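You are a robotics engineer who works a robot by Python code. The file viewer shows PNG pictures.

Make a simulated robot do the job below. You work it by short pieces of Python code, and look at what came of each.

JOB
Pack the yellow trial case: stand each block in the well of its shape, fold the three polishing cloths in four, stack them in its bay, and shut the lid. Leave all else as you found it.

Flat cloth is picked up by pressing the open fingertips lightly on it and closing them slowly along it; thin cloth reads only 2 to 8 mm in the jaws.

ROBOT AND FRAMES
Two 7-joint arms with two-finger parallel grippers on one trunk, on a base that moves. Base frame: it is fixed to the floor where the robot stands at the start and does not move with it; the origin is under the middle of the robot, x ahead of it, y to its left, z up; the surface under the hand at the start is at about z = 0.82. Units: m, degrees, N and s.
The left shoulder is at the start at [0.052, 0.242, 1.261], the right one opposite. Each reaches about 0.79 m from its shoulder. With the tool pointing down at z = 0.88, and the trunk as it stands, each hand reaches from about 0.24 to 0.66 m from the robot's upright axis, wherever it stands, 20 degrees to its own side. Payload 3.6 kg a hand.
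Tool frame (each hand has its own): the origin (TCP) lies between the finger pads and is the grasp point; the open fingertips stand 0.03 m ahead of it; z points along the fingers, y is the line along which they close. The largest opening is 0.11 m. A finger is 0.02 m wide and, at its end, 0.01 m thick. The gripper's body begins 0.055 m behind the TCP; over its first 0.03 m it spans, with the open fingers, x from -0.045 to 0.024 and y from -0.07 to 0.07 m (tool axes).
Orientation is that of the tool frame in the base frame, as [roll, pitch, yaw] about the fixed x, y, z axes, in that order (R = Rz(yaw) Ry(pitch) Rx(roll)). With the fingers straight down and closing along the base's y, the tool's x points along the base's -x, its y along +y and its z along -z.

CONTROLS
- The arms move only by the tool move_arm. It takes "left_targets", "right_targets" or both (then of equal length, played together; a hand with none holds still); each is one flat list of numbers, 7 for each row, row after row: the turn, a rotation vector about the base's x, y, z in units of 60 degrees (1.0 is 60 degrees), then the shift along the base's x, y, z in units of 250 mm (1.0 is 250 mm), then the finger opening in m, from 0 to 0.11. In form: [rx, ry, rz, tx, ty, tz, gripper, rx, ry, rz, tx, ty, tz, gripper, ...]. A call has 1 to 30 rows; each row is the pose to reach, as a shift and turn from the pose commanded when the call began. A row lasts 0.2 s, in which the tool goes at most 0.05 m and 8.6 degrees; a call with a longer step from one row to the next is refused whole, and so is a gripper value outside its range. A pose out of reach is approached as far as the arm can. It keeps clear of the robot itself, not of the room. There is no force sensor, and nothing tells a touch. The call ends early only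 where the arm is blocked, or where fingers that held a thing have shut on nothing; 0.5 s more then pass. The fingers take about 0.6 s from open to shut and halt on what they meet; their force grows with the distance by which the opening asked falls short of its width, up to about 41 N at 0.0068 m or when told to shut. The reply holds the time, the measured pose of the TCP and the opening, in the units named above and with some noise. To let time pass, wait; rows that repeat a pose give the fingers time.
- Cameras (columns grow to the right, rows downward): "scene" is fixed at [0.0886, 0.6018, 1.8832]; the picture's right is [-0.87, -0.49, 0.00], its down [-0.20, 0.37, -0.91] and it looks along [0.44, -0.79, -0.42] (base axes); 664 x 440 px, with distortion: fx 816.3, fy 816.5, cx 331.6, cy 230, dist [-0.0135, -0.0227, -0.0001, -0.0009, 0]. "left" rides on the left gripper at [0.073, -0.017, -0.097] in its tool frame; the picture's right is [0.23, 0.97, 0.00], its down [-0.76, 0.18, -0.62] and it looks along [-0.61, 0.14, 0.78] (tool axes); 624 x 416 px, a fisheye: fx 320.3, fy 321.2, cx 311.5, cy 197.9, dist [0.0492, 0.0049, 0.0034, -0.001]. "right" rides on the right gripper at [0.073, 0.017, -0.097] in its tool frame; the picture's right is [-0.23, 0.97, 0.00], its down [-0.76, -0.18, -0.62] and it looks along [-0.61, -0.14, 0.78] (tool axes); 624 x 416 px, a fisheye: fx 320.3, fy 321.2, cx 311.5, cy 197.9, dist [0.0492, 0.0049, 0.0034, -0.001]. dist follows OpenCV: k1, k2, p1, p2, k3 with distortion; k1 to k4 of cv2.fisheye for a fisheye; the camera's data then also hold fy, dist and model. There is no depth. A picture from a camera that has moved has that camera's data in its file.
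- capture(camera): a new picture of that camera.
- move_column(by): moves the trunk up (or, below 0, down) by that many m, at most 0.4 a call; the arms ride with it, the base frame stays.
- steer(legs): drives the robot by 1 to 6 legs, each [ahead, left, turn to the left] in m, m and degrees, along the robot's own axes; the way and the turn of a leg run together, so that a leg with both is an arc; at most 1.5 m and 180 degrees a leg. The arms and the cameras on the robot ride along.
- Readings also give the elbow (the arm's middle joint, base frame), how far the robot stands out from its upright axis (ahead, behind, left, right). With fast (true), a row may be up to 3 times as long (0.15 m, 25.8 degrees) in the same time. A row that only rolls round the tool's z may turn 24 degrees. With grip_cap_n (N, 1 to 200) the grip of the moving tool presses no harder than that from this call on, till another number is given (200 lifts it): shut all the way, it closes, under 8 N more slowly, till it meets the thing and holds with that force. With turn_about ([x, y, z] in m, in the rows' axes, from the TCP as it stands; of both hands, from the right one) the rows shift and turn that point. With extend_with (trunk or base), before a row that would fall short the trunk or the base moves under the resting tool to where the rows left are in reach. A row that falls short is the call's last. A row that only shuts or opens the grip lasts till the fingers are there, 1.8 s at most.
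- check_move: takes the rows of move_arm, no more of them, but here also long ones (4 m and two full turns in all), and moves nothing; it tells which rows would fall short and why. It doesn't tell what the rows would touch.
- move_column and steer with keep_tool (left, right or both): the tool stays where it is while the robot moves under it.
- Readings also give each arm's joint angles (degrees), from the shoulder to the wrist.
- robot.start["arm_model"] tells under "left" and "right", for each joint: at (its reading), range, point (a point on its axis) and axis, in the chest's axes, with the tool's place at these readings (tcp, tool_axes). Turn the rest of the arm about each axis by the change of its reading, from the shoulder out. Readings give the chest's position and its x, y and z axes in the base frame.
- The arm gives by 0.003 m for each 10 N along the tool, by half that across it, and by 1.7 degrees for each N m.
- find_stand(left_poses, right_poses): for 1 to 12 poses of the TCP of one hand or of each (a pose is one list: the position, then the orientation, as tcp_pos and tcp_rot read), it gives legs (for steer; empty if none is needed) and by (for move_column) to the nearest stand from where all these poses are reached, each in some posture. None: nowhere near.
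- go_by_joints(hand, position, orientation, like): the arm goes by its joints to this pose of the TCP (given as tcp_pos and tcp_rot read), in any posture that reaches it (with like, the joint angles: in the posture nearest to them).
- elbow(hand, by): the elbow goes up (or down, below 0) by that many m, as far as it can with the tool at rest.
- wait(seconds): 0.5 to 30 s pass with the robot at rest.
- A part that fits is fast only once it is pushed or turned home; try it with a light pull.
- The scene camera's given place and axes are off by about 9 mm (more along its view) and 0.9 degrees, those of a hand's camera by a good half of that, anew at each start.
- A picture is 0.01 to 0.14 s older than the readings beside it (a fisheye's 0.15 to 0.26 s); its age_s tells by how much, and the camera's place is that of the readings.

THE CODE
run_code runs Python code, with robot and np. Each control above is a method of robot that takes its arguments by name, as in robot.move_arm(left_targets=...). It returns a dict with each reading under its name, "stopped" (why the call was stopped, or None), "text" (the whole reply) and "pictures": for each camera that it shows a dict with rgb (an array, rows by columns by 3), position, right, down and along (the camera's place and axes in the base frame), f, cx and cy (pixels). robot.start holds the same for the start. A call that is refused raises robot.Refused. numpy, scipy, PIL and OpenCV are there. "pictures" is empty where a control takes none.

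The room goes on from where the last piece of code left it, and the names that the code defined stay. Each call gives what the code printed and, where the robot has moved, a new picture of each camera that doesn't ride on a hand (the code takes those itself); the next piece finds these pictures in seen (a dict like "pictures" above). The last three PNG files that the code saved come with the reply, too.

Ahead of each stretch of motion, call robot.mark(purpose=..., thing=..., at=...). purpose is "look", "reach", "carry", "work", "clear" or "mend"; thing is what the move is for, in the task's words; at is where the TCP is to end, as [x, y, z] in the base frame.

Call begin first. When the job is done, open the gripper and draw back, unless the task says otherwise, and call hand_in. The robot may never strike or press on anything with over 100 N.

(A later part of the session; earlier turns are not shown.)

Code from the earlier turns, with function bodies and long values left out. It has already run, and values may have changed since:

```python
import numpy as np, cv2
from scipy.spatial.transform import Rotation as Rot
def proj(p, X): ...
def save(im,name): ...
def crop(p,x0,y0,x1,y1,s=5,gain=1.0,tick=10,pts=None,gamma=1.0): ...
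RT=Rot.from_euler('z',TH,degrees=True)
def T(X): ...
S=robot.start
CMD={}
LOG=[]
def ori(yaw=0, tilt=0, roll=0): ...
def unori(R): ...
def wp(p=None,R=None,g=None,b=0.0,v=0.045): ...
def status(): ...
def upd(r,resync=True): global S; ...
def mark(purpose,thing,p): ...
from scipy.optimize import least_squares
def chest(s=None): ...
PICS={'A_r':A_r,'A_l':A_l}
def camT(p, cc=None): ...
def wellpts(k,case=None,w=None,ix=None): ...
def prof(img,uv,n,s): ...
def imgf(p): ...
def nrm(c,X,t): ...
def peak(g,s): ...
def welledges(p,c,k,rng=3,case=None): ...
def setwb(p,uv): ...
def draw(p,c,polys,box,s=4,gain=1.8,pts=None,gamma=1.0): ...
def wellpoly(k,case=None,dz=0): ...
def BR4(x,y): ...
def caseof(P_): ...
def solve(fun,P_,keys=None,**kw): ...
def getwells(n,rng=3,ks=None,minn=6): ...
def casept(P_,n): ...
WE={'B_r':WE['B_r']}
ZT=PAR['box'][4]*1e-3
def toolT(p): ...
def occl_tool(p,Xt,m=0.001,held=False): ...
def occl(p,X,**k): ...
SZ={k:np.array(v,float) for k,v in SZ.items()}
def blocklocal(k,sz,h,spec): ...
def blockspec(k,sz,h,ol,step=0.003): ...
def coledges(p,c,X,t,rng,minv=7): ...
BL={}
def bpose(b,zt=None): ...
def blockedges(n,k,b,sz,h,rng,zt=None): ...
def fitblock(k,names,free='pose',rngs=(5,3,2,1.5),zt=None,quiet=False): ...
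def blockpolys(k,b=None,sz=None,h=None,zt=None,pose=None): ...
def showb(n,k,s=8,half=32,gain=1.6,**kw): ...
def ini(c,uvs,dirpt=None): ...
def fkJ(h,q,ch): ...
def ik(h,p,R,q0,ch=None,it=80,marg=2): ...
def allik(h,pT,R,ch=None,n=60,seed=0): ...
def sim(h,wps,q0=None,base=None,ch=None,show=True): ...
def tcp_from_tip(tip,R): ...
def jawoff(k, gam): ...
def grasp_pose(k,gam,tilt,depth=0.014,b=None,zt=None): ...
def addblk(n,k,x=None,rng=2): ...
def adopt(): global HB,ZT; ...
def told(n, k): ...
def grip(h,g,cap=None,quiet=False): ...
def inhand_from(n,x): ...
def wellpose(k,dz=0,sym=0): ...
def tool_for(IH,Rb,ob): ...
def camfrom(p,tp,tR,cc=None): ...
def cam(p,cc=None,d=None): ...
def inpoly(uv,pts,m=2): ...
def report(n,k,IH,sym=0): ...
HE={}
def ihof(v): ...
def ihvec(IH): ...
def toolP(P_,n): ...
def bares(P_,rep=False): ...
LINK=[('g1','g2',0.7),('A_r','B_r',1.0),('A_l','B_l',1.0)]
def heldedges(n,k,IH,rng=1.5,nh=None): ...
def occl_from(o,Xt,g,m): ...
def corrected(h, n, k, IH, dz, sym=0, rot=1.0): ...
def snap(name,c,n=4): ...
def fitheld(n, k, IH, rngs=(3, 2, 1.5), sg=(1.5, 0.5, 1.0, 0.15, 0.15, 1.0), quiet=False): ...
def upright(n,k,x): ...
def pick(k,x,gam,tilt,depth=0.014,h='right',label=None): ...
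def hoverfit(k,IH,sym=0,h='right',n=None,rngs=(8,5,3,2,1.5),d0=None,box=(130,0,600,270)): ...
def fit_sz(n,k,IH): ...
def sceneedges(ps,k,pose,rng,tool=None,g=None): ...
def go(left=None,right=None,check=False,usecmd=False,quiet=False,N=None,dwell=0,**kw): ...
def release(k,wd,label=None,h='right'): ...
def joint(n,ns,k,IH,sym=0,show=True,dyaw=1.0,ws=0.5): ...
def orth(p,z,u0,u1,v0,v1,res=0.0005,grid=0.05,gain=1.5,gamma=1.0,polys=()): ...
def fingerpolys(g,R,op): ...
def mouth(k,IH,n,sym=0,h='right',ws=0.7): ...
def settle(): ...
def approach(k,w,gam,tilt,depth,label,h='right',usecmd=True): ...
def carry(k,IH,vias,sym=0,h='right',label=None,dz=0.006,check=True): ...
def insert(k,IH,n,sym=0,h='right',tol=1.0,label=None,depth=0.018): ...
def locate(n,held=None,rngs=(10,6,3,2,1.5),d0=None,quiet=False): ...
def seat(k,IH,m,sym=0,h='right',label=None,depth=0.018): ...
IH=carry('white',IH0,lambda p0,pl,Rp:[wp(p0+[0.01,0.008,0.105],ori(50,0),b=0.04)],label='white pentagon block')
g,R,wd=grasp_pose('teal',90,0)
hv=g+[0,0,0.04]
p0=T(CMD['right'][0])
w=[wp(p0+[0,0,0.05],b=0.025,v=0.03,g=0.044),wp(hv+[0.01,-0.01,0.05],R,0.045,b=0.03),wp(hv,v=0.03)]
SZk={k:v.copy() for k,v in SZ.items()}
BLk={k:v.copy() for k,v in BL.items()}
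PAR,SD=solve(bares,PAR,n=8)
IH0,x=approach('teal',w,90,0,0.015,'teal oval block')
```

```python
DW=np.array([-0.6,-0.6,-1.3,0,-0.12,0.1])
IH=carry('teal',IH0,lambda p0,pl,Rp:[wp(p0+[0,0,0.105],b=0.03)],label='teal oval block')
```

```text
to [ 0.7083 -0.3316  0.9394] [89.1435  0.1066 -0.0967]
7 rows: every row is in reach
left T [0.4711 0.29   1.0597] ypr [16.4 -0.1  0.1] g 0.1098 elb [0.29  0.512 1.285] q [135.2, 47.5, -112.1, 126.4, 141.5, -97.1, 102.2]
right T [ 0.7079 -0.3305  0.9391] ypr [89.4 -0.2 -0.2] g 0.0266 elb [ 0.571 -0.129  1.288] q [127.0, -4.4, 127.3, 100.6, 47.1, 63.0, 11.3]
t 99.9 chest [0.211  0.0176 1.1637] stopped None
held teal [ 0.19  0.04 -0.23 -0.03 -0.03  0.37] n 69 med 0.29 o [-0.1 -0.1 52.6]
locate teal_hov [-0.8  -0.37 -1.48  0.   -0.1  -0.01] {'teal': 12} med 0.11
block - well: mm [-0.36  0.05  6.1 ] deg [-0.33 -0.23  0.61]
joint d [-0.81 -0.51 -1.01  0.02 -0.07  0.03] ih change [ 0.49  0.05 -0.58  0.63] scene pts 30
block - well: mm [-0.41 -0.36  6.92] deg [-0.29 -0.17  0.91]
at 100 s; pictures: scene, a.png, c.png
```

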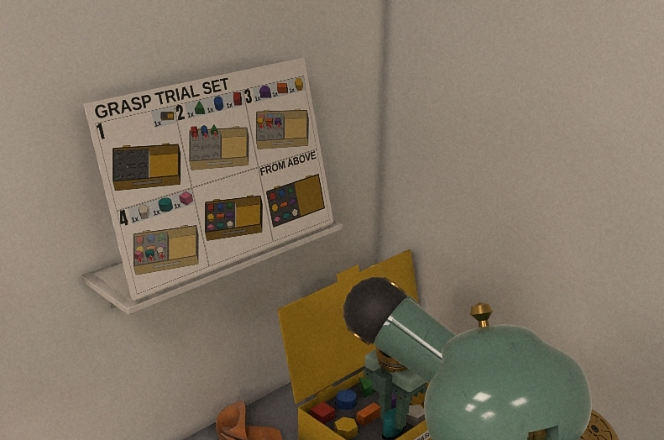

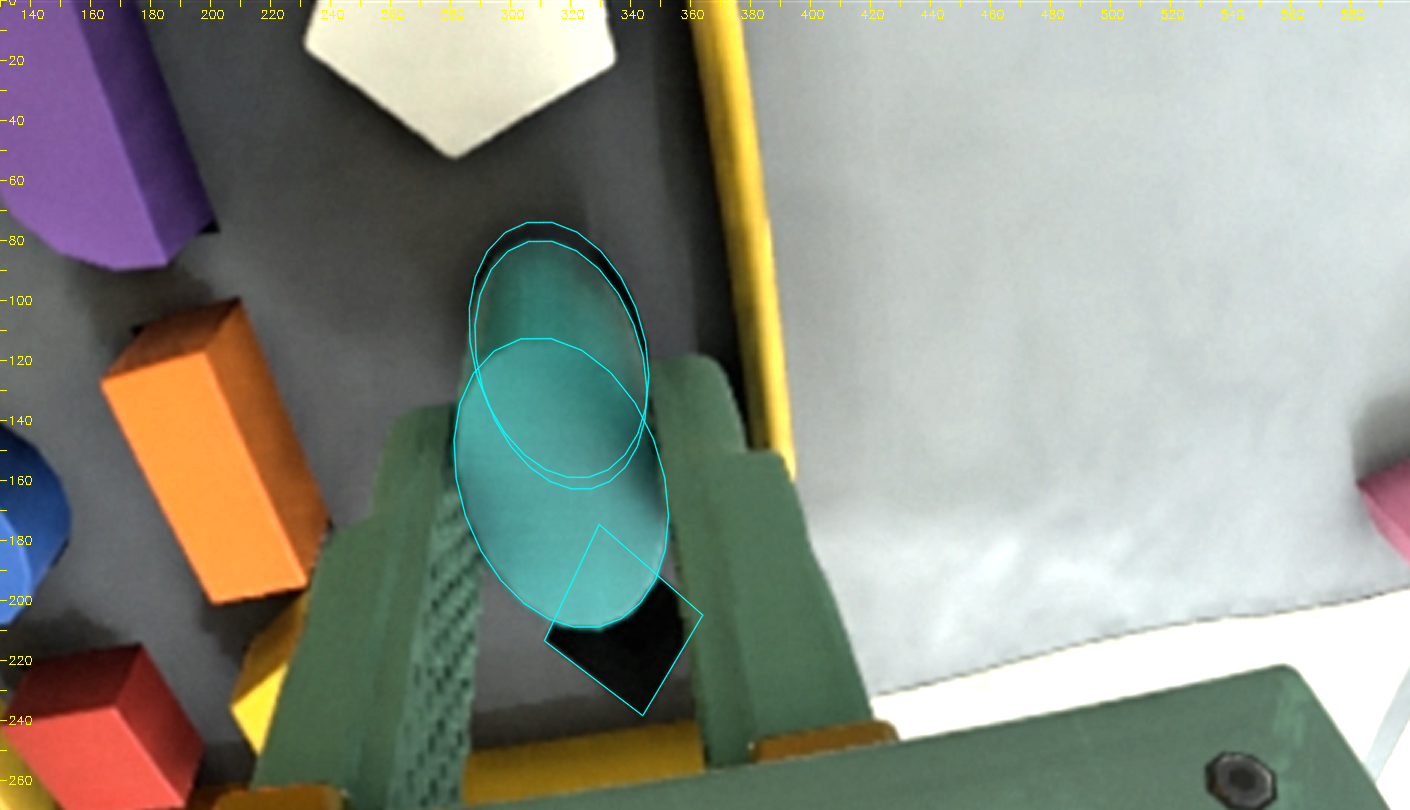

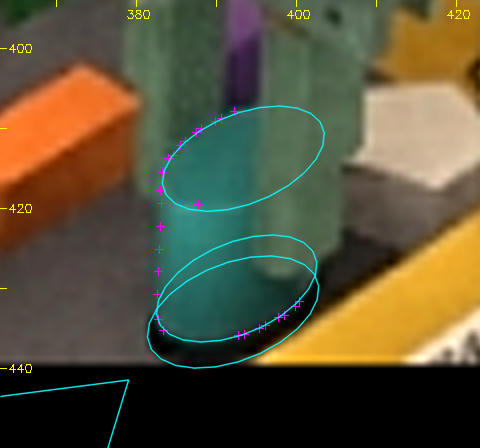

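```python
seat('teal',IH,'teal_hov',label='teal oval block')
def chest_at(dz,u=0.15,v=0.0,hd=16.1):
    # dz: trunk height against the start; hd: heading in the table frame
    fw=np.polyval(np.polyfit([0,-0.1,-0.2],[0.0335,0.0635,0.103],2),dz) if dz<=0 else 0.0335-0.22*dz
    bow=np.polyval(np.polyfit([0,-0.1,-0.2],[5.05,9.74,BOW2],2),dz) if dz<=0 else 5.05-35*dz
    R=RT*Rot.from_euler('z',hd,degrees=True)
    return RT.apply([u,v,1.2628+dz])+R.apply([fw,0,0]),(R*Rot.from_euler('y',bow,degrees=True)).as_matrix()
BOW2=[np.degrees(np.arcsin(l['chest axes'][2][0]/np.cos(0))) for l in LOG if abs(l['chest position'][2]-1.0634)<0.001][0]; print(BOW2)
p0=T(CMD['right'][0])
for beta,gam in ((70.2,57.5),(-109.8,122.5)):
  for tilt in (0,):
    b=np.r_[BL['pink'][:2],beta]; g,R,wd=grasp_pose('pink',gam,tilt,b=b); hv=g+[0,0,0.04]
    for dz in (0,0.1,0.2):
        print(gam,dz,end=' '); sim('right',[wp(p0+[0,0,0.06]),wp(hv+[0.04,-0.02,0.03],R),wp(hv),wp(g)],ch=chest_at(dz))
```

```text
cmd [ 0.7087 -0.3314  0.9145] got [ 0.7083 -0.3308  0.9144] g 0.0266 None
no wells seen
block - well: mm [ -0.05   0.16 -18.18] deg [-0.29 -0.16 -0.19]
16.284079401274017
57.5 0 sim err 0.0303 q [ 97. -21. 145. 136. 111.  69. -78.] elbow [ 0.527 -0.042  1.248] min v -0.15
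57.5 0.1 sim err 0.0301 q [ 78. -21. 145. 115. 118.  60. -65.] elbow [ 0.493 -0.052  1.271] min v -0.177
57.5 0.2 sim err 0.0135 q [ 62. -21. 145.  91. 128.  42. -52.] elbow [ 0.444 -0.066  1.31 ] min v -0.23
122.5 0 sim err 0.0303 q [ 97. -21. 145. 136. 111.  69.  37.] elbow [ 0.527 -0.042  1.248] min v -0.15
122.5 0.1 sim err 0.0301 q [ 78. -21. 145. 115. 118.  60.  50.] elbow [ 0.493 -0.052  1.271] min v -0.177
122.5 0.2 sim err 0.0135 q [ 62. -21. 145.  91. 128.  42.  63.] elbow [ 0.444 -0.066  1.31 ] min v -0.23
at 102 s; pictures: scene, b.png
```

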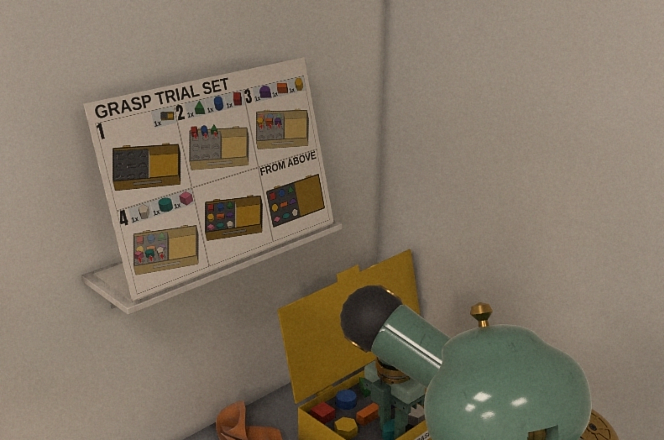

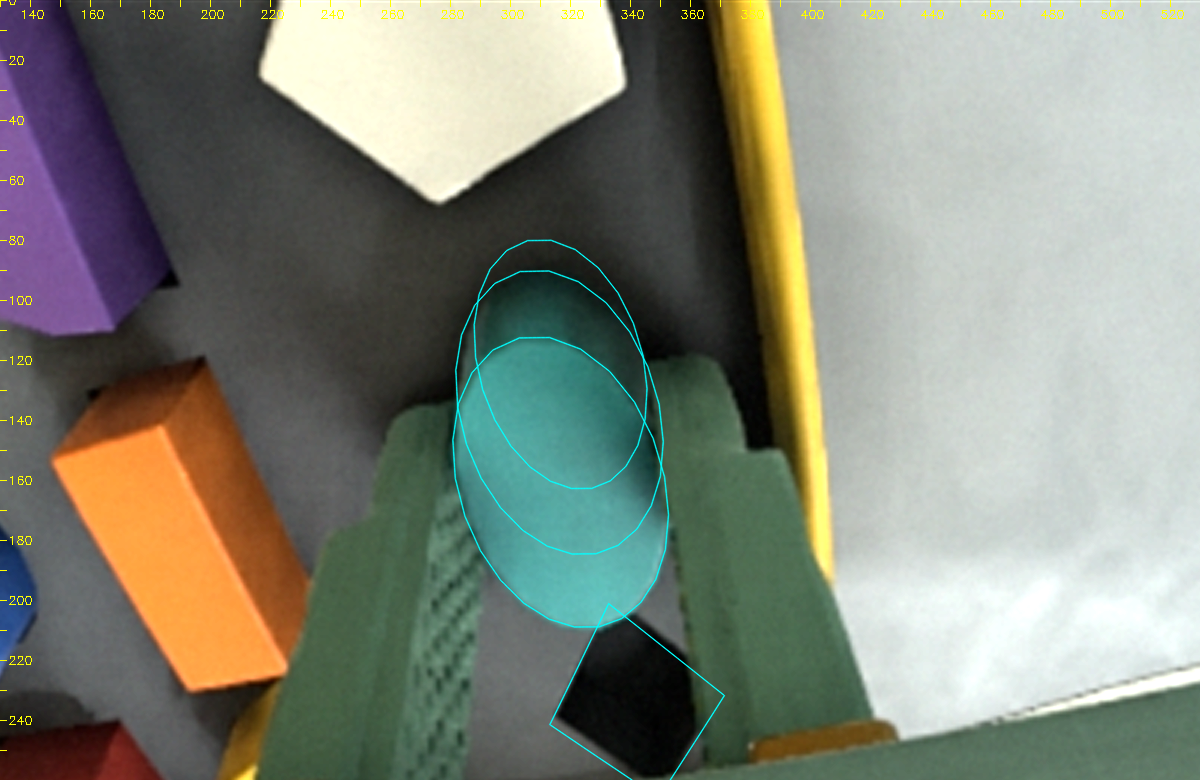

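```python
p0=release('teal',0.0325,'teal oval block')
mark('reach','pink diamond block',[0.62,-0.28,0.98])
r=go(right=[wp(p0+[0,0,0.055],b=0.025,v=0.03),wp([0.62,-0.28,0.98],ori(100,0),0.05)],usecmd=True,quiet=True)
upd(robot.move_column(by=0.1)); status()
tgt=np.array([0.50,-0.125,1.03]); Rt=ori(143,0)
L=allik('right',tgt,Rt,n=80)
for q,el in L[::max(1,len(L)//20)]: print(np.round(q),np.round(el,3))
p=snap('top1','right',6); pl_=snap('top1l','left',6)
save(crop(p,0,0,624,300,2,1.6,20),'a.png'); save(crop(pl_,0,0,624,300,2,1.4,20),'b.png')
```

```text
left T [0.471  0.2902 1.1585] ypr [16.3  0.2  0.4] g 0.1098 elb [0.273 0.497 1.391] q [130.4, 44.9, -114.7, 120.5, 140.6, -95.6, 97.4]
right T [ 0.6201 -0.2798  1.0789] ypr [100.2  -0.1  -0.1] g 0.0505 elb [ 0.497 -0.046  1.391] q [123.6, -23.4, 119.6, 118.9, 52.7, 74.6, -9.7]
t 106.3 chest [0.1834 0.0096 1.2632] stopped None
[ 134.   44. -145.  142.  105.  -62.  -25.] [ 0.517 -0.357  1.393]
[ 110.   57. -117.  142.  110.  -89.  -17.] [ 0.519 -0.403  1.299]
[ 107.   58. -113.  142.  111.  -92.  -16.] [ 0.518 -0.406  1.288]
[ 103.   59. -109.  142.  111.  -95.  -15.] [ 0.517 -0.408  1.279]
[  89.   60.  -94.  142.  114. -105.  -12.] [ 0.512 -0.414  1.241]
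[  76.   60.  -80.  142.  117. -114.   -8.] [ 0.507 -0.414  1.208]
[  63.   58.  -65.  142.  122. -126.   -3.] [ 0.498 -0.41   1.17 ]
[  58.   56.  -60.  142.  124. -131.   -1.] [ 0.495 -0.407  1.157]
[  54.   55.  -55.  142.  126. -136.    2.] [ 0.491 -0.404  1.144]
[  50.   53.  -51.  142.  129. -142.    5.] [ 0.487 -0.4    1.13 ]
[  49.   52.  -49.  142.  131. -144.    7.] [ 0.485 -0.398  1.125]
[  48.   52.  -48.  142.  132. -146.    8.] [ 0.484 -0.397  1.122]
[  48.   52.  -48.  142.  132. -146.    8.] [ 0.484 -0.396  1.12 ]
[  45.   51.  -45.  142.  135. -151.   11.] [ 0.481 -0.393  1.112]
[  44.   50.  -44.  142.  137. -153.   13.] [ 0.479 -0.391  1.108]
[  44.   49.  -43.  142.  138. -155.   14.] [ 0.478 -0.39   1.104]
[  43.   49.  -43.  142.  139. -156.   15.] [ 0.477 -0.389  1.102]
[  42.   48.  -42.  142.  141. -159.   18.] [ 0.476 -0.387  1.098]
[-39. 145.  26. 142. 104. -50. -28.] [ 0.51  -0.322  1.431]
[-64. 125.  56. 142. 109. -84. -19.] [ 0.52  -0.397  1.319]
[ 134.   44. -145.  142. -108.   62.  122.] [ 0.517 -0.356  1.393]
[ 134.   44. -145.  142. -108.   62.  122.] [ 0.517 -0.356  1.393]
[ 134.   44. -145.  142. -108.   62.  122.] [ 0.517 -0.356  1.393]
[ 134.   44. -145.  142. -108.   62.  122.] [ 0.517 -0.357  1.393]
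[ 133.   44. -144.  142. -109.   63.  121.] [ 0.517 -0.359  1.39 ]
[ 129.   48. -139.  142. -112.   70.  119.] [ 0.519 -0.373  1.368]
[ 116.   55. -124.  142. -120.   84.  113.] [ 0.52  -0.397  1.318]
[ 107.   58. -114.  142. -124.   92.  109.] [ 0.518 -0.406  1.289]
[  68.   59.  -71.  142. -144.  122.   91.] [ 0.502 -0.412  1.185]
[  50.   53.  -50.  142. -162.  142.   74.] [ 0.486 -0.399  1.128]
[  50.   53.  -50.  142. -162.  143.   74.] [ 0.486 -0.399  1.128]
[  49.   53.  -50.  142. -162.  143.   74.] [ 0.486 -0.399  1.128]
[  49.   53.  -50.  142. -162.  143.   74.] [ 0.486 -0.399  1.127]
[ -39.  145.   26.  142. -102.   50.  126.] [ 0.51  -0.322  1.431]
at 106 s; pictures: scene, a.png, b.png
```

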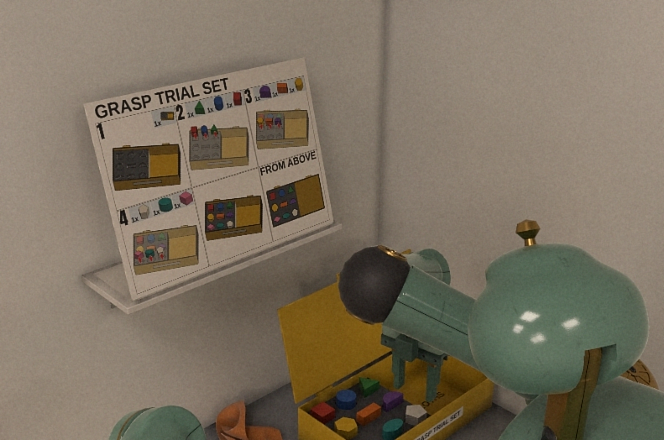

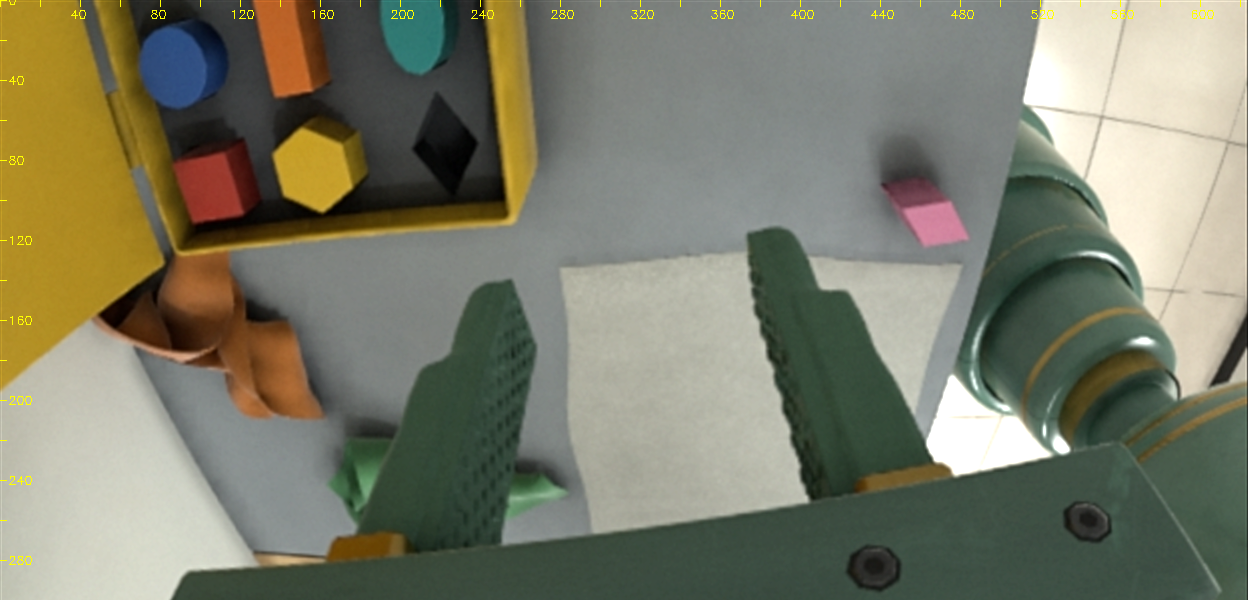

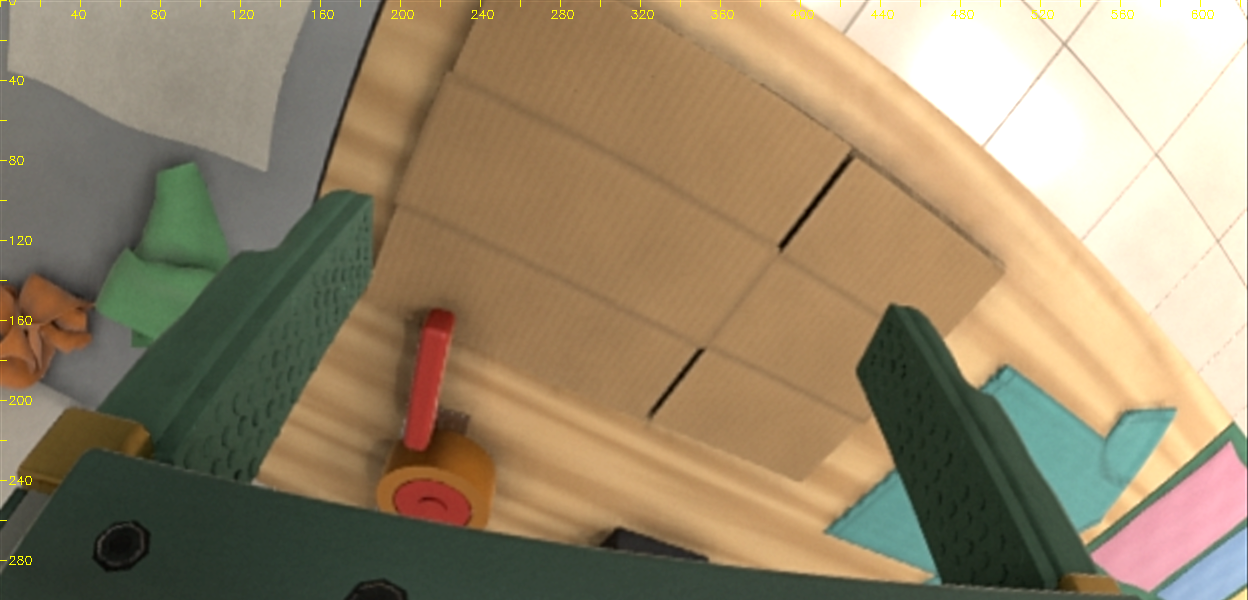

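```python
tgt=np.array([0.55,-0.15,1.04]); Rt=ori(140,0)
q0=np.array(S['right_joint angles'])
qs,e,el=ik('right',RT.apply(tgt),Rt,[85,58,-85,130,115,-105,-10]); print(np.round(qs),e,el)
for t in np.linspace(0,1,9):
    pp,RR,pts,_=fkJ('right',q0+(qs-q0)*t,chest()); print(np.round(T(pp),2),np.round(T(pts[3]),2),np.round(RR[:,2],2))
```

```text
[  85.   65.  -85.  134.  118. -109.  -21.] 2.0059235574597493e-05 [ 0.4937 -0.434   1.2357]
[ 0.62 -0.28  1.08] [ 0.5  -0.05  1.39] [ 0. -0. -1.]
[ 0.58 -0.5   1.19] [ 0.53 -0.1   1.38] [-0.09 -0.57 -0.81]
[ 0.43 -0.61  1.37] [ 0.56 -0.16  1.37] [-0.49 -0.82 -0.29]
[ 0.29 -0.54  1.57] [ 0.57 -0.21  1.36] [-0.78 -0.51  0.36]
[ 0.26 -0.32  1.69] [ 0.57 -0.25  1.33] [-0.63  0.2   0.75]
[ 0.35 -0.08  1.66] [ 0.57 -0.3   1.31] [-0.08  0.8   0.59]
[0.5  0.04 1.47] [ 0.56 -0.34  1.28] [ 0.41  0.91 -0.04]
[ 0.58 -0.    1.23] [ 0.53 -0.39  1.26] [ 0.43  0.54 -0.72]
[ 0.55 -0.15  1.04] [ 0.49 -0.43  1.24] [-0. -0. -1.]
at 106 s; pictures: none, as the robot has not moved
```

```python
mark('reach','pink diamond block',tgt)
try:
    r=robot.go_by_joints(hand='right',position=[float(a) for a in RT.apply(tgt)],orientation=[float(a) for a in Rt.as_euler('xyz',degrees=True)],like=[float(a) for a in qs])
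    upd(r); print(r['text']); status()
except robot.Refused as ex: print('refused',ex)
```

```text
clock: 115.8
left_tcp_pos: [0.5327, 0.1476, 1.1597]
left_tcp_rot: [179.6, 0.3, -179.8]
left_grip_width: 0.1098
left_joint angles: [130.6, 44.9, -114.6, 120.5, 140.7, -95.7, 97.4]
left_elbow: [0.4, 0.4011, 1.391]
right_tcp_pos: [0.486, -0.2973, 1.0398]
right_tcp_rot: [179.8, 0.1, -56.3]
right_grip_width: 0.0505
right_joint angles: [83.6, 64.9, -84.1, 133.6, 119.0, -109.8, -19.9]
right_elbow: [0.353, -0.5542, 1.2332]
trunk travel left (down, up): [-0.376, 0.387]
robot x, y, heading: [0.1441, -0.0413, -0.1]
stands out: [0.44, 0.31, 0.52, 0.57]
chest position: [0.1784, -0.0418, 1.2628]
chest axes: [[0.9961, -0.0015, -0.0883], [0.0015, 1.0, -0.0001], [0.0883, 0.0, 0.9961]]
left T [0.4704 0.2904 1.1597] ypr [16.4  0.3  0.4] g 0.1098 elb [0.272 0.497 1.391] q [130.6, 44.9, -114.6, 120.5, 140.7, -95.7, 97.4]
right T [ 0.5496 -0.1499  1.0398] ypr [139.9   0.1   0.2] g 0.0505 elb [ 0.494 -0.434  1.233] q [83.6, 64.9, -84.1, 133.6, 119.0, -109.8, -19.9]
t 115.8 chest [0.183  0.0096 1.2628] stopped None
at 116 s; pictures: scene
```

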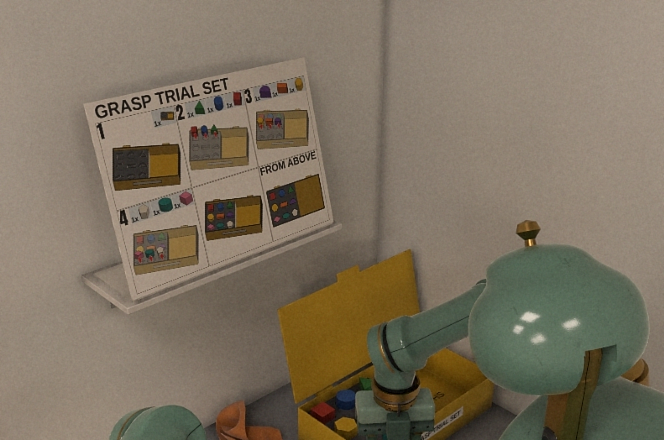

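```python
mark('reach','pink diamond block',[0.518,-0.217,1.04])
upd(robot.steer(legs=[[0.0,0.0,-10.0]])); status(); print(S['robot x, y, heading'],T(np.array(S['robot x, y, heading'][:2])),S['stands out'])
BL['pink'][2]=70.2; SZ['pink']=np.array([48.9,30.6])
gam=np.degrees(np.arctan2(SZ['pink'][0],SZ['pink'][1])); print(gam)
g,R,wd=grasp_pose('pink',gam,0); hv=g+[0,0,0.04]; print(g,unori(R),wd)
w=[wp(hv+[0.012,0,0.03],R,0.046,b=0.02),wp(hv,v=0.03)]
go(right=w+[wp(g)],check=True); sim('right',w+[wp(g)])
p=snap('top2','right',6); locate('top2',d0=np.zeros(6)) if False else None
save(draw(p,cam(p),blockpolys('pink'),np.array([0,0,624,300]),2,1.6),'a.png')
```

```text
left T [0.5159 0.2306 1.1597] ypr [6.3 0.3 0.4] g 0.1098 elb [0.357 0.468 1.391] q [130.6, 44.9, -114.7, 120.5, 140.7, -95.8, 97.4]
right T [ 0.5172 -0.2162  1.04  ] ypr [129.8   0.1   0.2] g 0.0505 elb [ 0.412 -0.486  1.233] q [83.6, 64.9, -84.1, 133.6, 119.0, -109.7, -19.9]
t 117.0 chest [0.1838 0.0044 1.263 ] stopped None
[0.1449, -0.045, -10.1] [ 0.1517 -0.0028] [0.44, 0.3, 0.52, 0.57]
57.96303147013641
[ 0.4505 -0.2141  0.8732] [128.163  -0.      0.   ] 0.025939803715866433
6 rows: every row is in reach
sim err 0.0 q [ 56.  62. -94. 132.  77. -90. -20.] elbow [ 0.388 -0.482  1.154] min v -0.49
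at 117 s; pictures: scene, a.png
```

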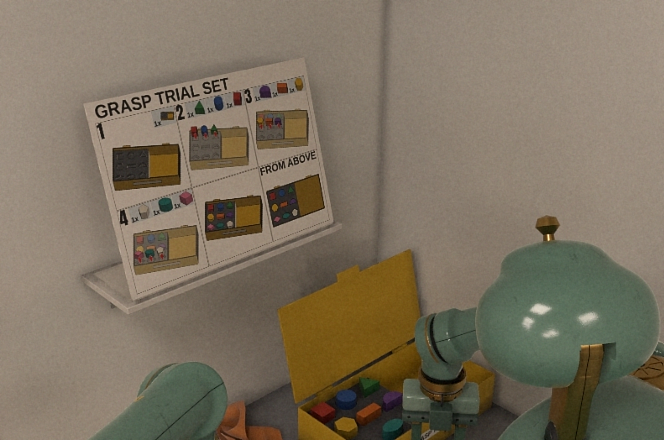

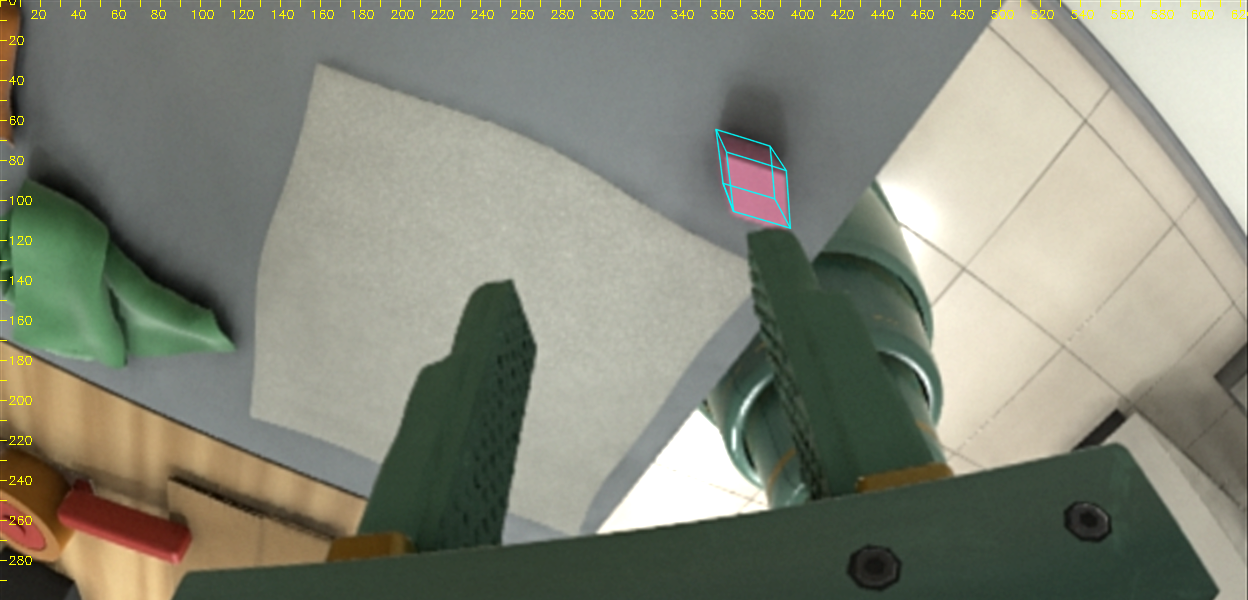

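```python
IH0,x=approach('pink',w,gam,0,0.015,'pink diamond block',usecmd=False)
```

```text
pink [ 449.4 -215.7   69.    48.9   30.6   37.7  819.2] n [60] med 0.12
right opening 0.0255 None
expected width 0.0259
held pink [-0.66 -0.89  1.15 -0.01  0.03 -0.57] n 75 med 0.27 o [-0.2 -0.5 53.8]
left T [0.5156 0.2301 1.1599] ypr [6.3 0.3 0.4] g 0.1098 elb [0.357 0.468 1.391] q [130.6, 44.9, -114.6, 120.5, 140.7, -95.7, 97.4]
right T [ 0.4497 -0.2151  0.8718] ypr [127.2   0.1   0.2] g 0.0255 elb [ 0.387 -0.482  1.153] q [55.8, 62.5, -93.1, 131.9, 76.9, -89.9, -19.3]
t 120.9 chest [0.1836 0.0039 1.263 ] stopped None
at 121 s; pictures: scene, pre.png, held.png
```

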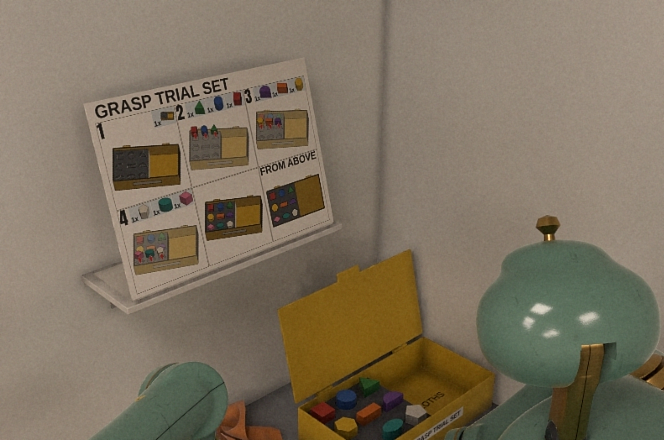

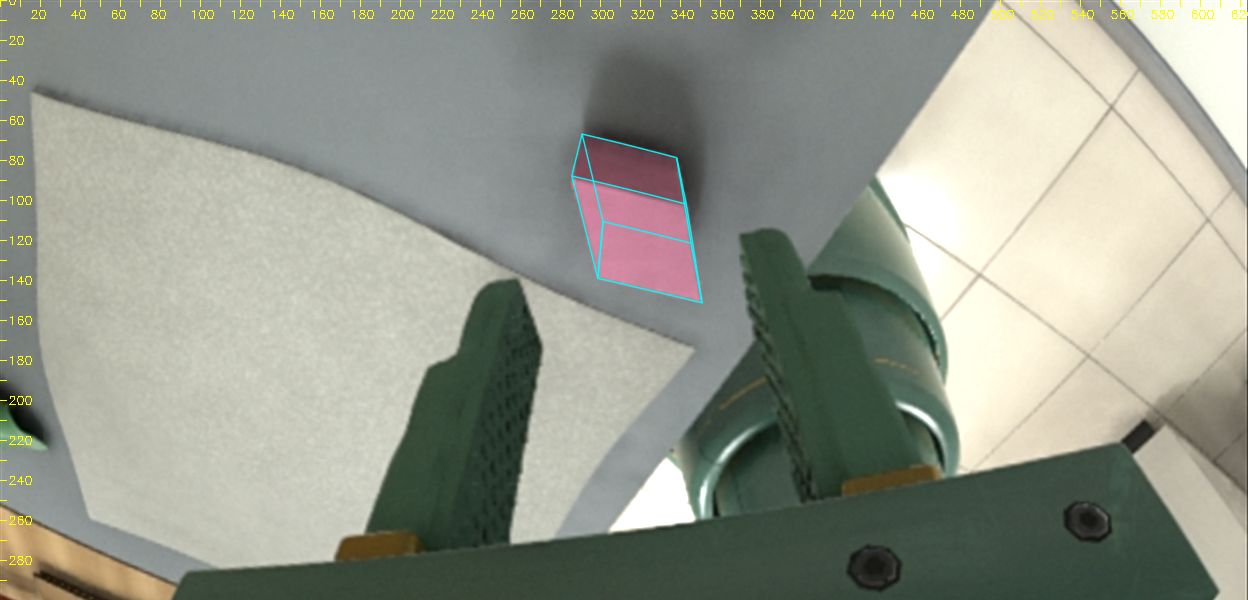

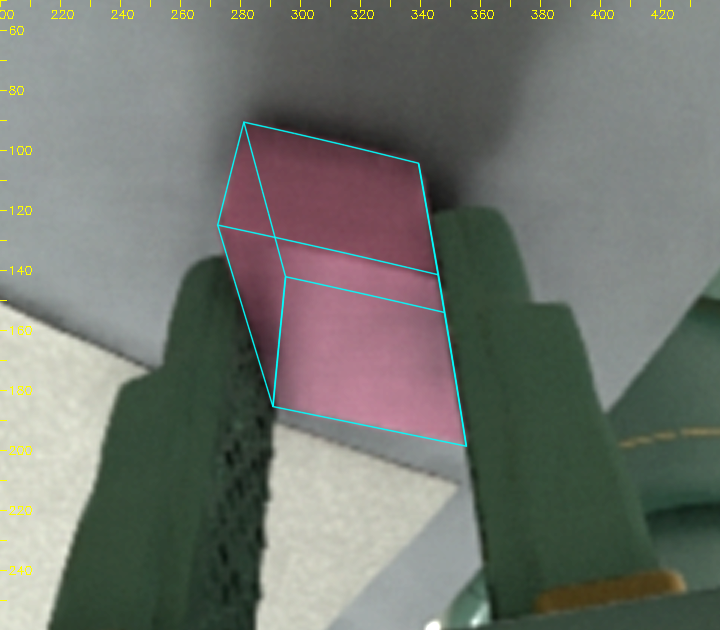

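```python
DW=np.array([0.5,0.5,-0.5,0,-0.1,0])
IH=carry('pink',IH0,lambda p0,pl,Rp:[wp(p0+[0.008,0,0.04],b=0.02),wp([0.6,-0.25,0.98],ori(85,0),b=0.05)],label='pink diamond block',dz=0.02)
```

```text
to [ 0.7074 -0.2705  0.9536] [58.3156  0.1293  0.1791]
13 rows: every row is in reach
left T [0.5162 0.2302 1.1596] ypr [6.3 0.3 0.4] g 0.1098 elb [0.357 0.468 1.391] q [130.8, 44.9, -114.6, 120.5, 140.9, -95.8, 97.4]
right T [ 0.7077 -0.2707  0.9533] ypr [58.2 -0.  -0.2] g 0.0255 elb [ 0.468 -0.426  1.195] q [77.6, 48.9, -84.5, 81.5, 108.9, -96.7, 10.1]
t 123.9 chest [0.1842 0.0037 1.2623] stopped None
held pink [ 0.54  0.03  1.9  -0.04  0.14 -0.9 ] n 71 med 0.38 o [ 0.4 -0.4 55.7]
locate pink_hov [ 0.42  2.14 -1.24  0.03 -0.12  0.03] {'pink': 10} med 0.13
block - well: mm [-0.1   0.68 17.07] deg [-0.32 -0.24 -0.89]
joint d [ 0.52  2.35 -1.65 -0.01 -0.11  0.11] ih change [ 0.91  0.11  1.41 -0.87] scene pts 5
block - well: mm [-0.19  0.61 17.15] deg [-0.32 -0.37 -0.78]
at 124 s; pictures: scene, a.png, c.png
```

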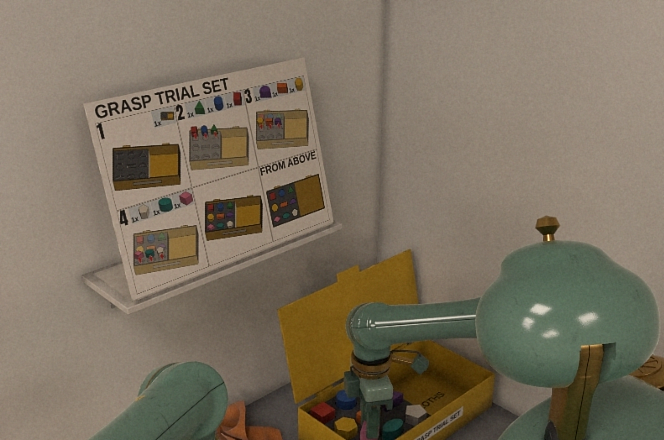

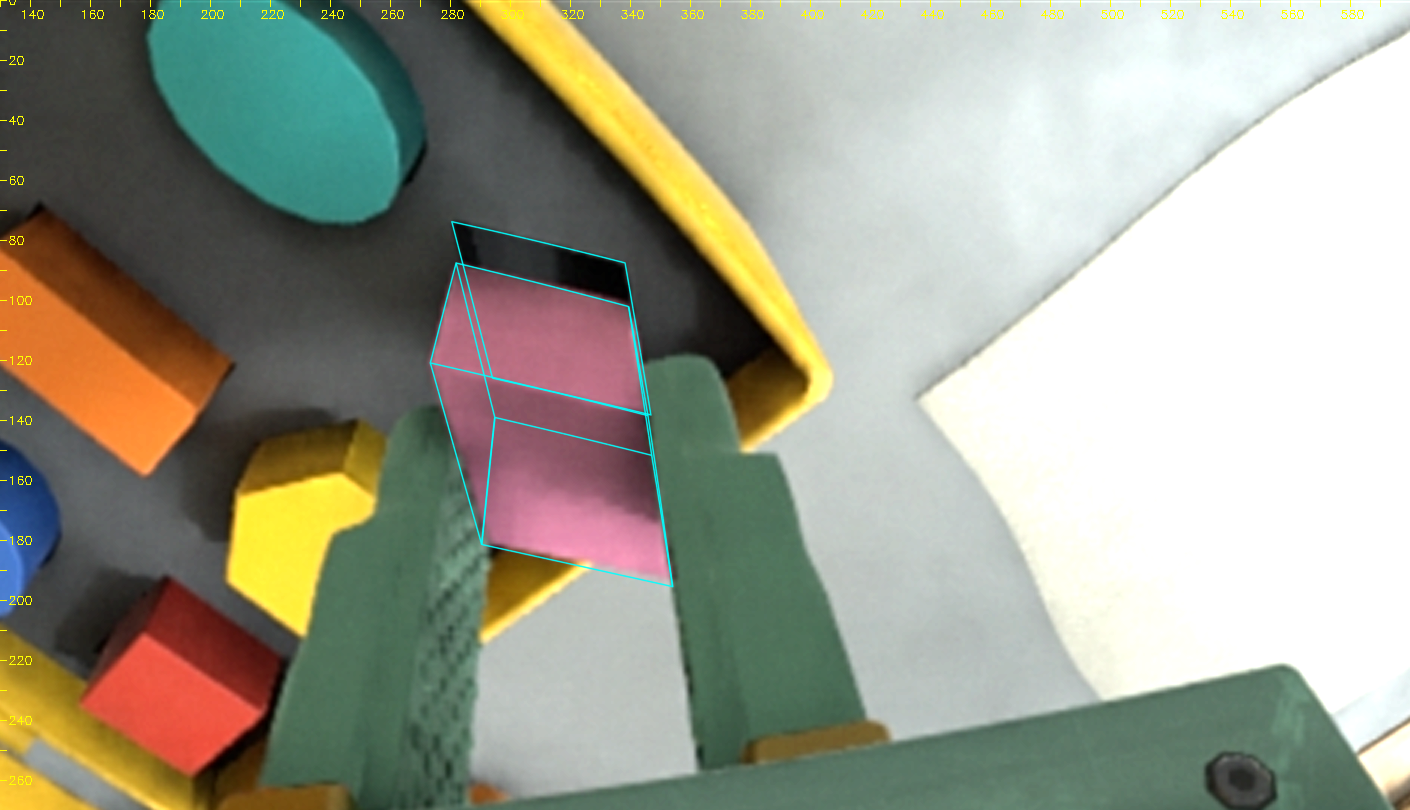

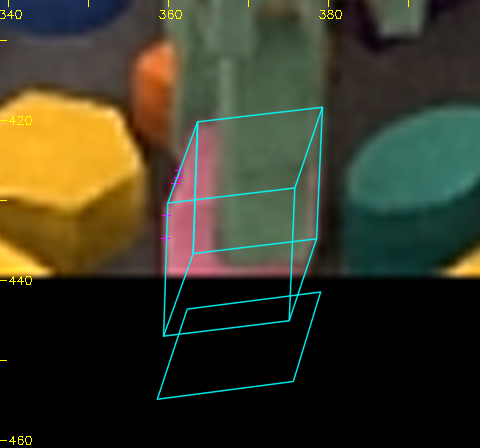

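```python
a=fitheld('pink_held','pink',IH0,sg=(2,1,2,3,3,2)); b=fitheld('pink_hov','pink',IH,sg=(2,1,2,3,3,2))
print('turn in hand',np.degrees((b[0]*a[0].inv()).as_rotvec()),'shift',(b[1]-a[1])*1e3)
save(np.hstack([crop(PICS[n],250,60,400,220,4,1.8) for n in ('pink_held','pink_hov')]),'b.png')
```

```text
held pink [-0.57  0.12  0.45 -1.33  0.88  0.74] n 58 med 0.17 o [ 0.  -0.4 54.2]
held pink [-1.24 -0.01  2.3  -1.17  0.86  1.11] n 77 med 0.19 o [ 0.2 -0.3 57.4]
turn in hand [-0.0681 -0.1448  0.5046] shift [0.1942 0.0131 3.2452]
at 124 s; pictures: b.png
```

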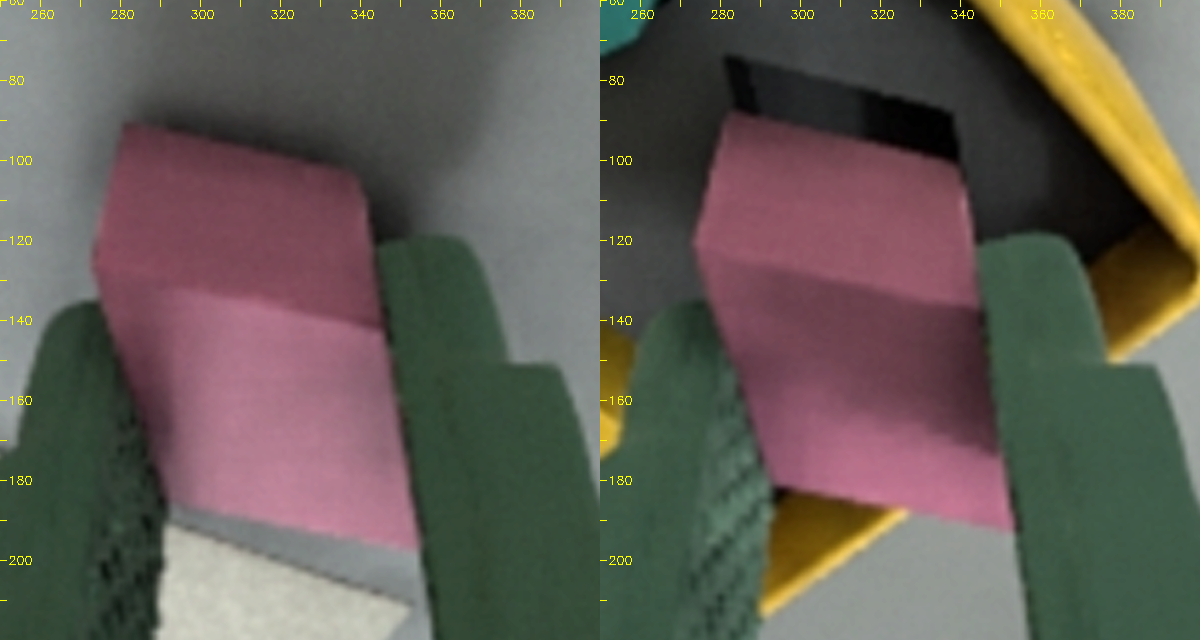

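```python
IH=(IH[0],IH0[1]+np.array([0.0003,0.0001,0.0028])); report('pink_hov','pink',IH)
q,Rq=corrected('right','pink_hov','pink',IH,0.0035,0,0.5)
r=go(right=[wp(q,Rq,v=0.008)],usecmd=True,quiet=True); settle()
p=snap('pink_mouth','right',6); p['wb']=PICS['g3']['wb']
c_=fitheld('pink_mouth','pink',b,sg=(2,1,2,3,3,2)); print('slide',(c_[1]-b[1])*1e3)
IH=(IH[0],IH[1]+np.array([0,0,(c_[1]-b[1])[2]]))
def locate2(n,held,d0):
    # few edges: only shift in the table plane is free
    p=PICS[n]; d=np.array(d0,float); p['d']=d; k=held[0]
    for rng in (3,2,1.5):
        ix,e_,n_=welledges(p,cam(p),k,rng); ok=~inpoly(e_,proj(camT(p),np.concatenate(blockpolys(k,pose=held[1]))),1.0); X=wellpts(k,ix=ix[ok])[0]
        f=lambda y: np.r_[((proj(cam(p,None,d0+np.r_[y,0,0,0,0]),X)-e_[ok])*n_[ok]).sum(1),y*0.7]
        r=least_squares(f,np.zeros(2)); p['d']=d0+np.r_[r.x,0,0,0,0]
    print('n',ok.sum(),p['d'])
locate2('pink_mouth',('pink',IH),PICS['pink_hov']['d'].copy()); pose=report('pink_mouth','pink',IH)
save(draw(p,cam(p),blockpolys('pink',pose=pose)+[wellpoly('pink')],np.array([230,50,410,210]),6,2.3),'a.png')
```

```text
block - well: mm [ 0.14  1.12 15.76] deg [-0.32 -0.37 -0.78]
held pink [-0.14  0.19 -0.06 -0.05  0.26  0.64] n 57 med 0.13 o [ 0.2 -0.  57.4]
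slide [-0.0362  0.3199 -0.0647]
n 8 [ 0.9137  2.5896 -1.6525 -0.0097 -0.1113  0.108 ]
block - well: mm [ 0.5  -0.18  3.22] deg [ 0.03  0.01 -0.28]
at 126 s; pictures: scene, a.png
```

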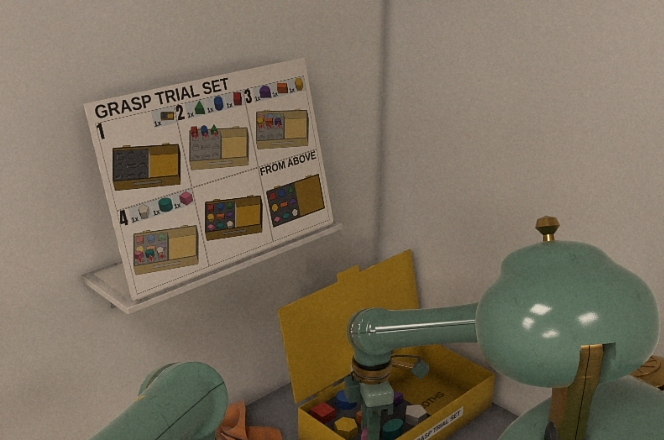

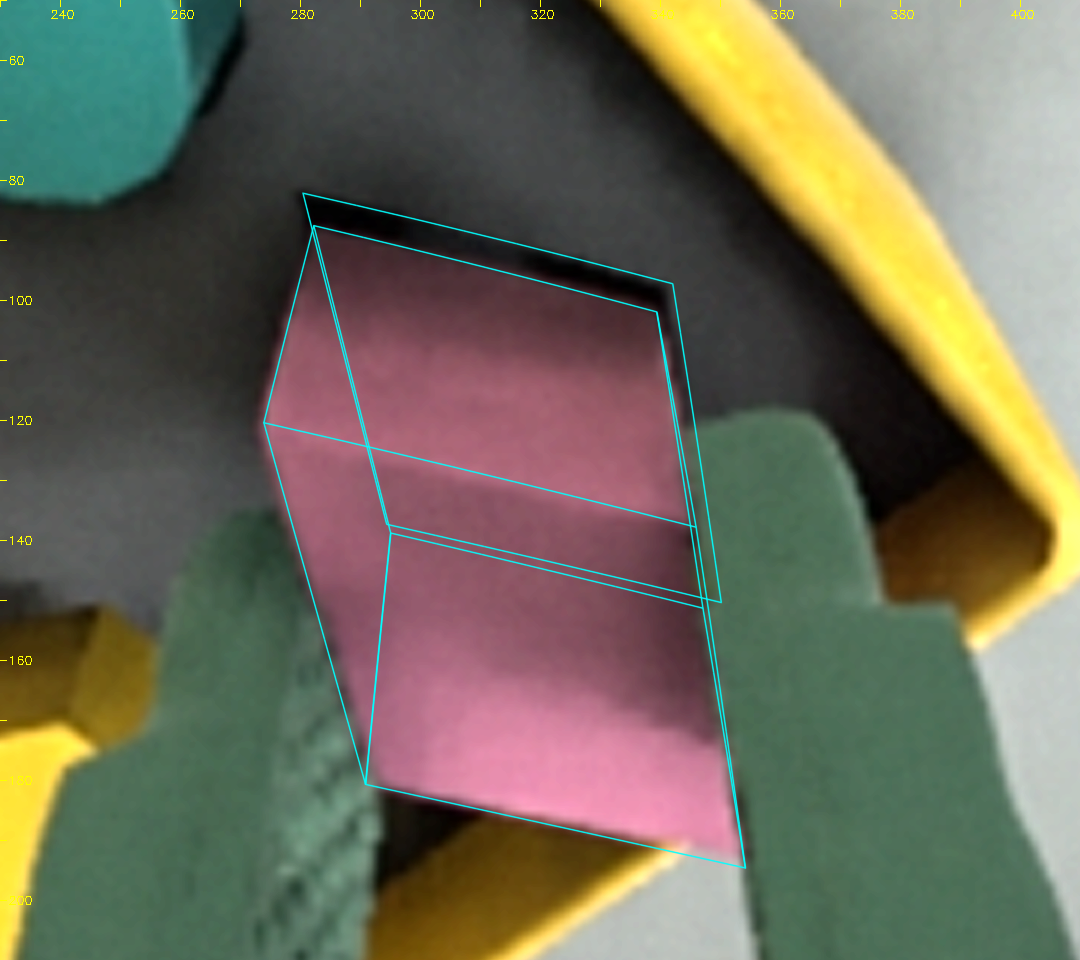

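```python
seat('pink',IH,'pink_mouth',label='pink diamond block')
```

```text
cmd [ 0.7069 -0.2716  0.9201] got [ 0.7074 -0.272   0.9194] g 0.0255 None
no wells seen
block - well: mm [  0.15   0.3  -18.08] deg [-0.11 -0.03  0.12]
at 127 s; pictures: scene, b.png
```

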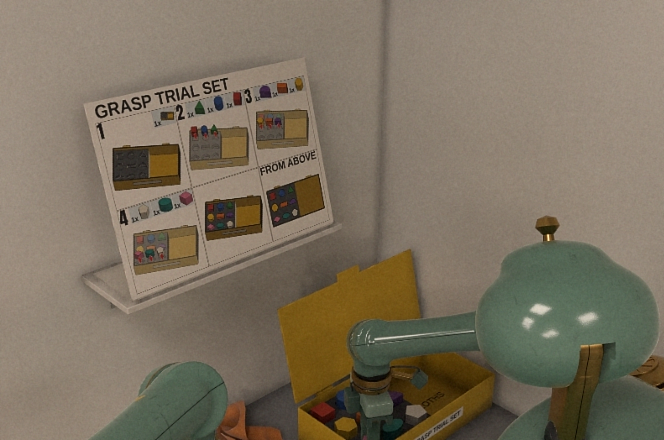

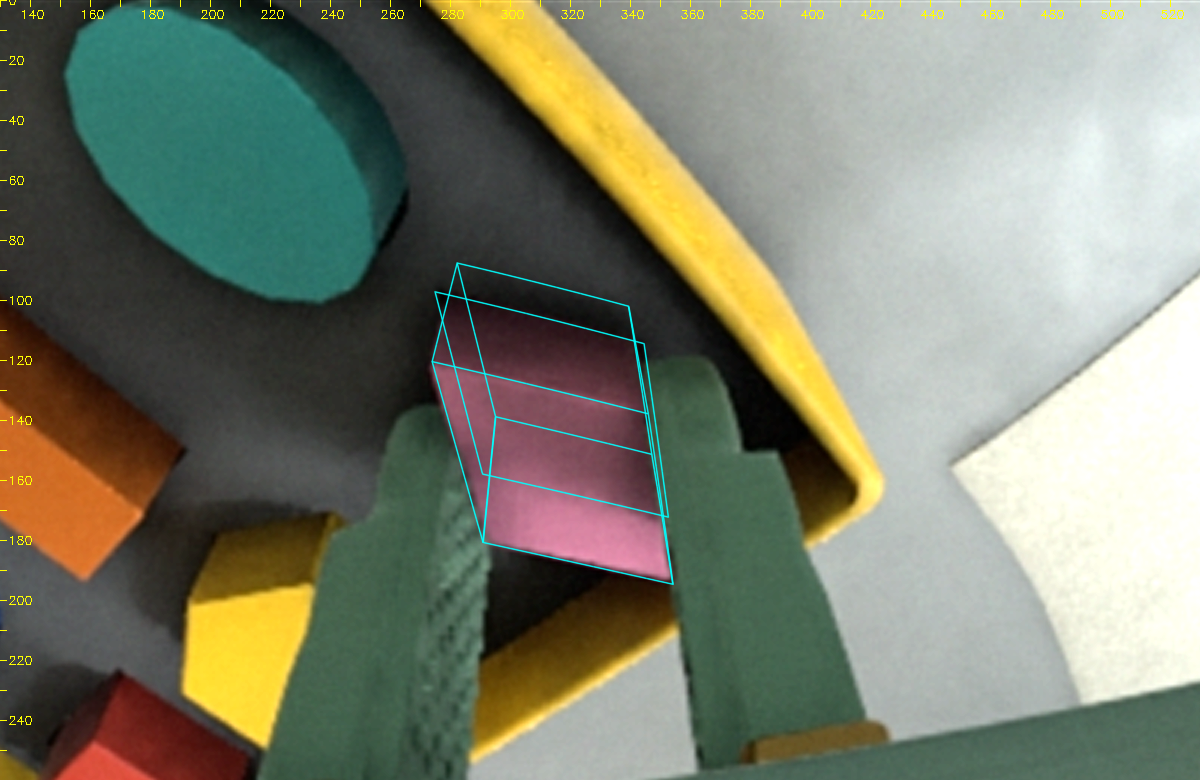

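```python
ZC=ZT+0.002
save(np.hstack([orth(PICS[n],ZC,0.35,0.75,-0.25,0.15,res=0.0006,gain=1.2) for n in ('top2','pink_pre')]),'a.png')
save(np.hstack([orth(PICS[n],ZC,0.35,0.75,-0.25,0.15,res=0.0006,gain=1.2) for n in ('A_l','A_r')]),'b.png')
```

```text
at 127 s; pictures: a.png, b.png
```

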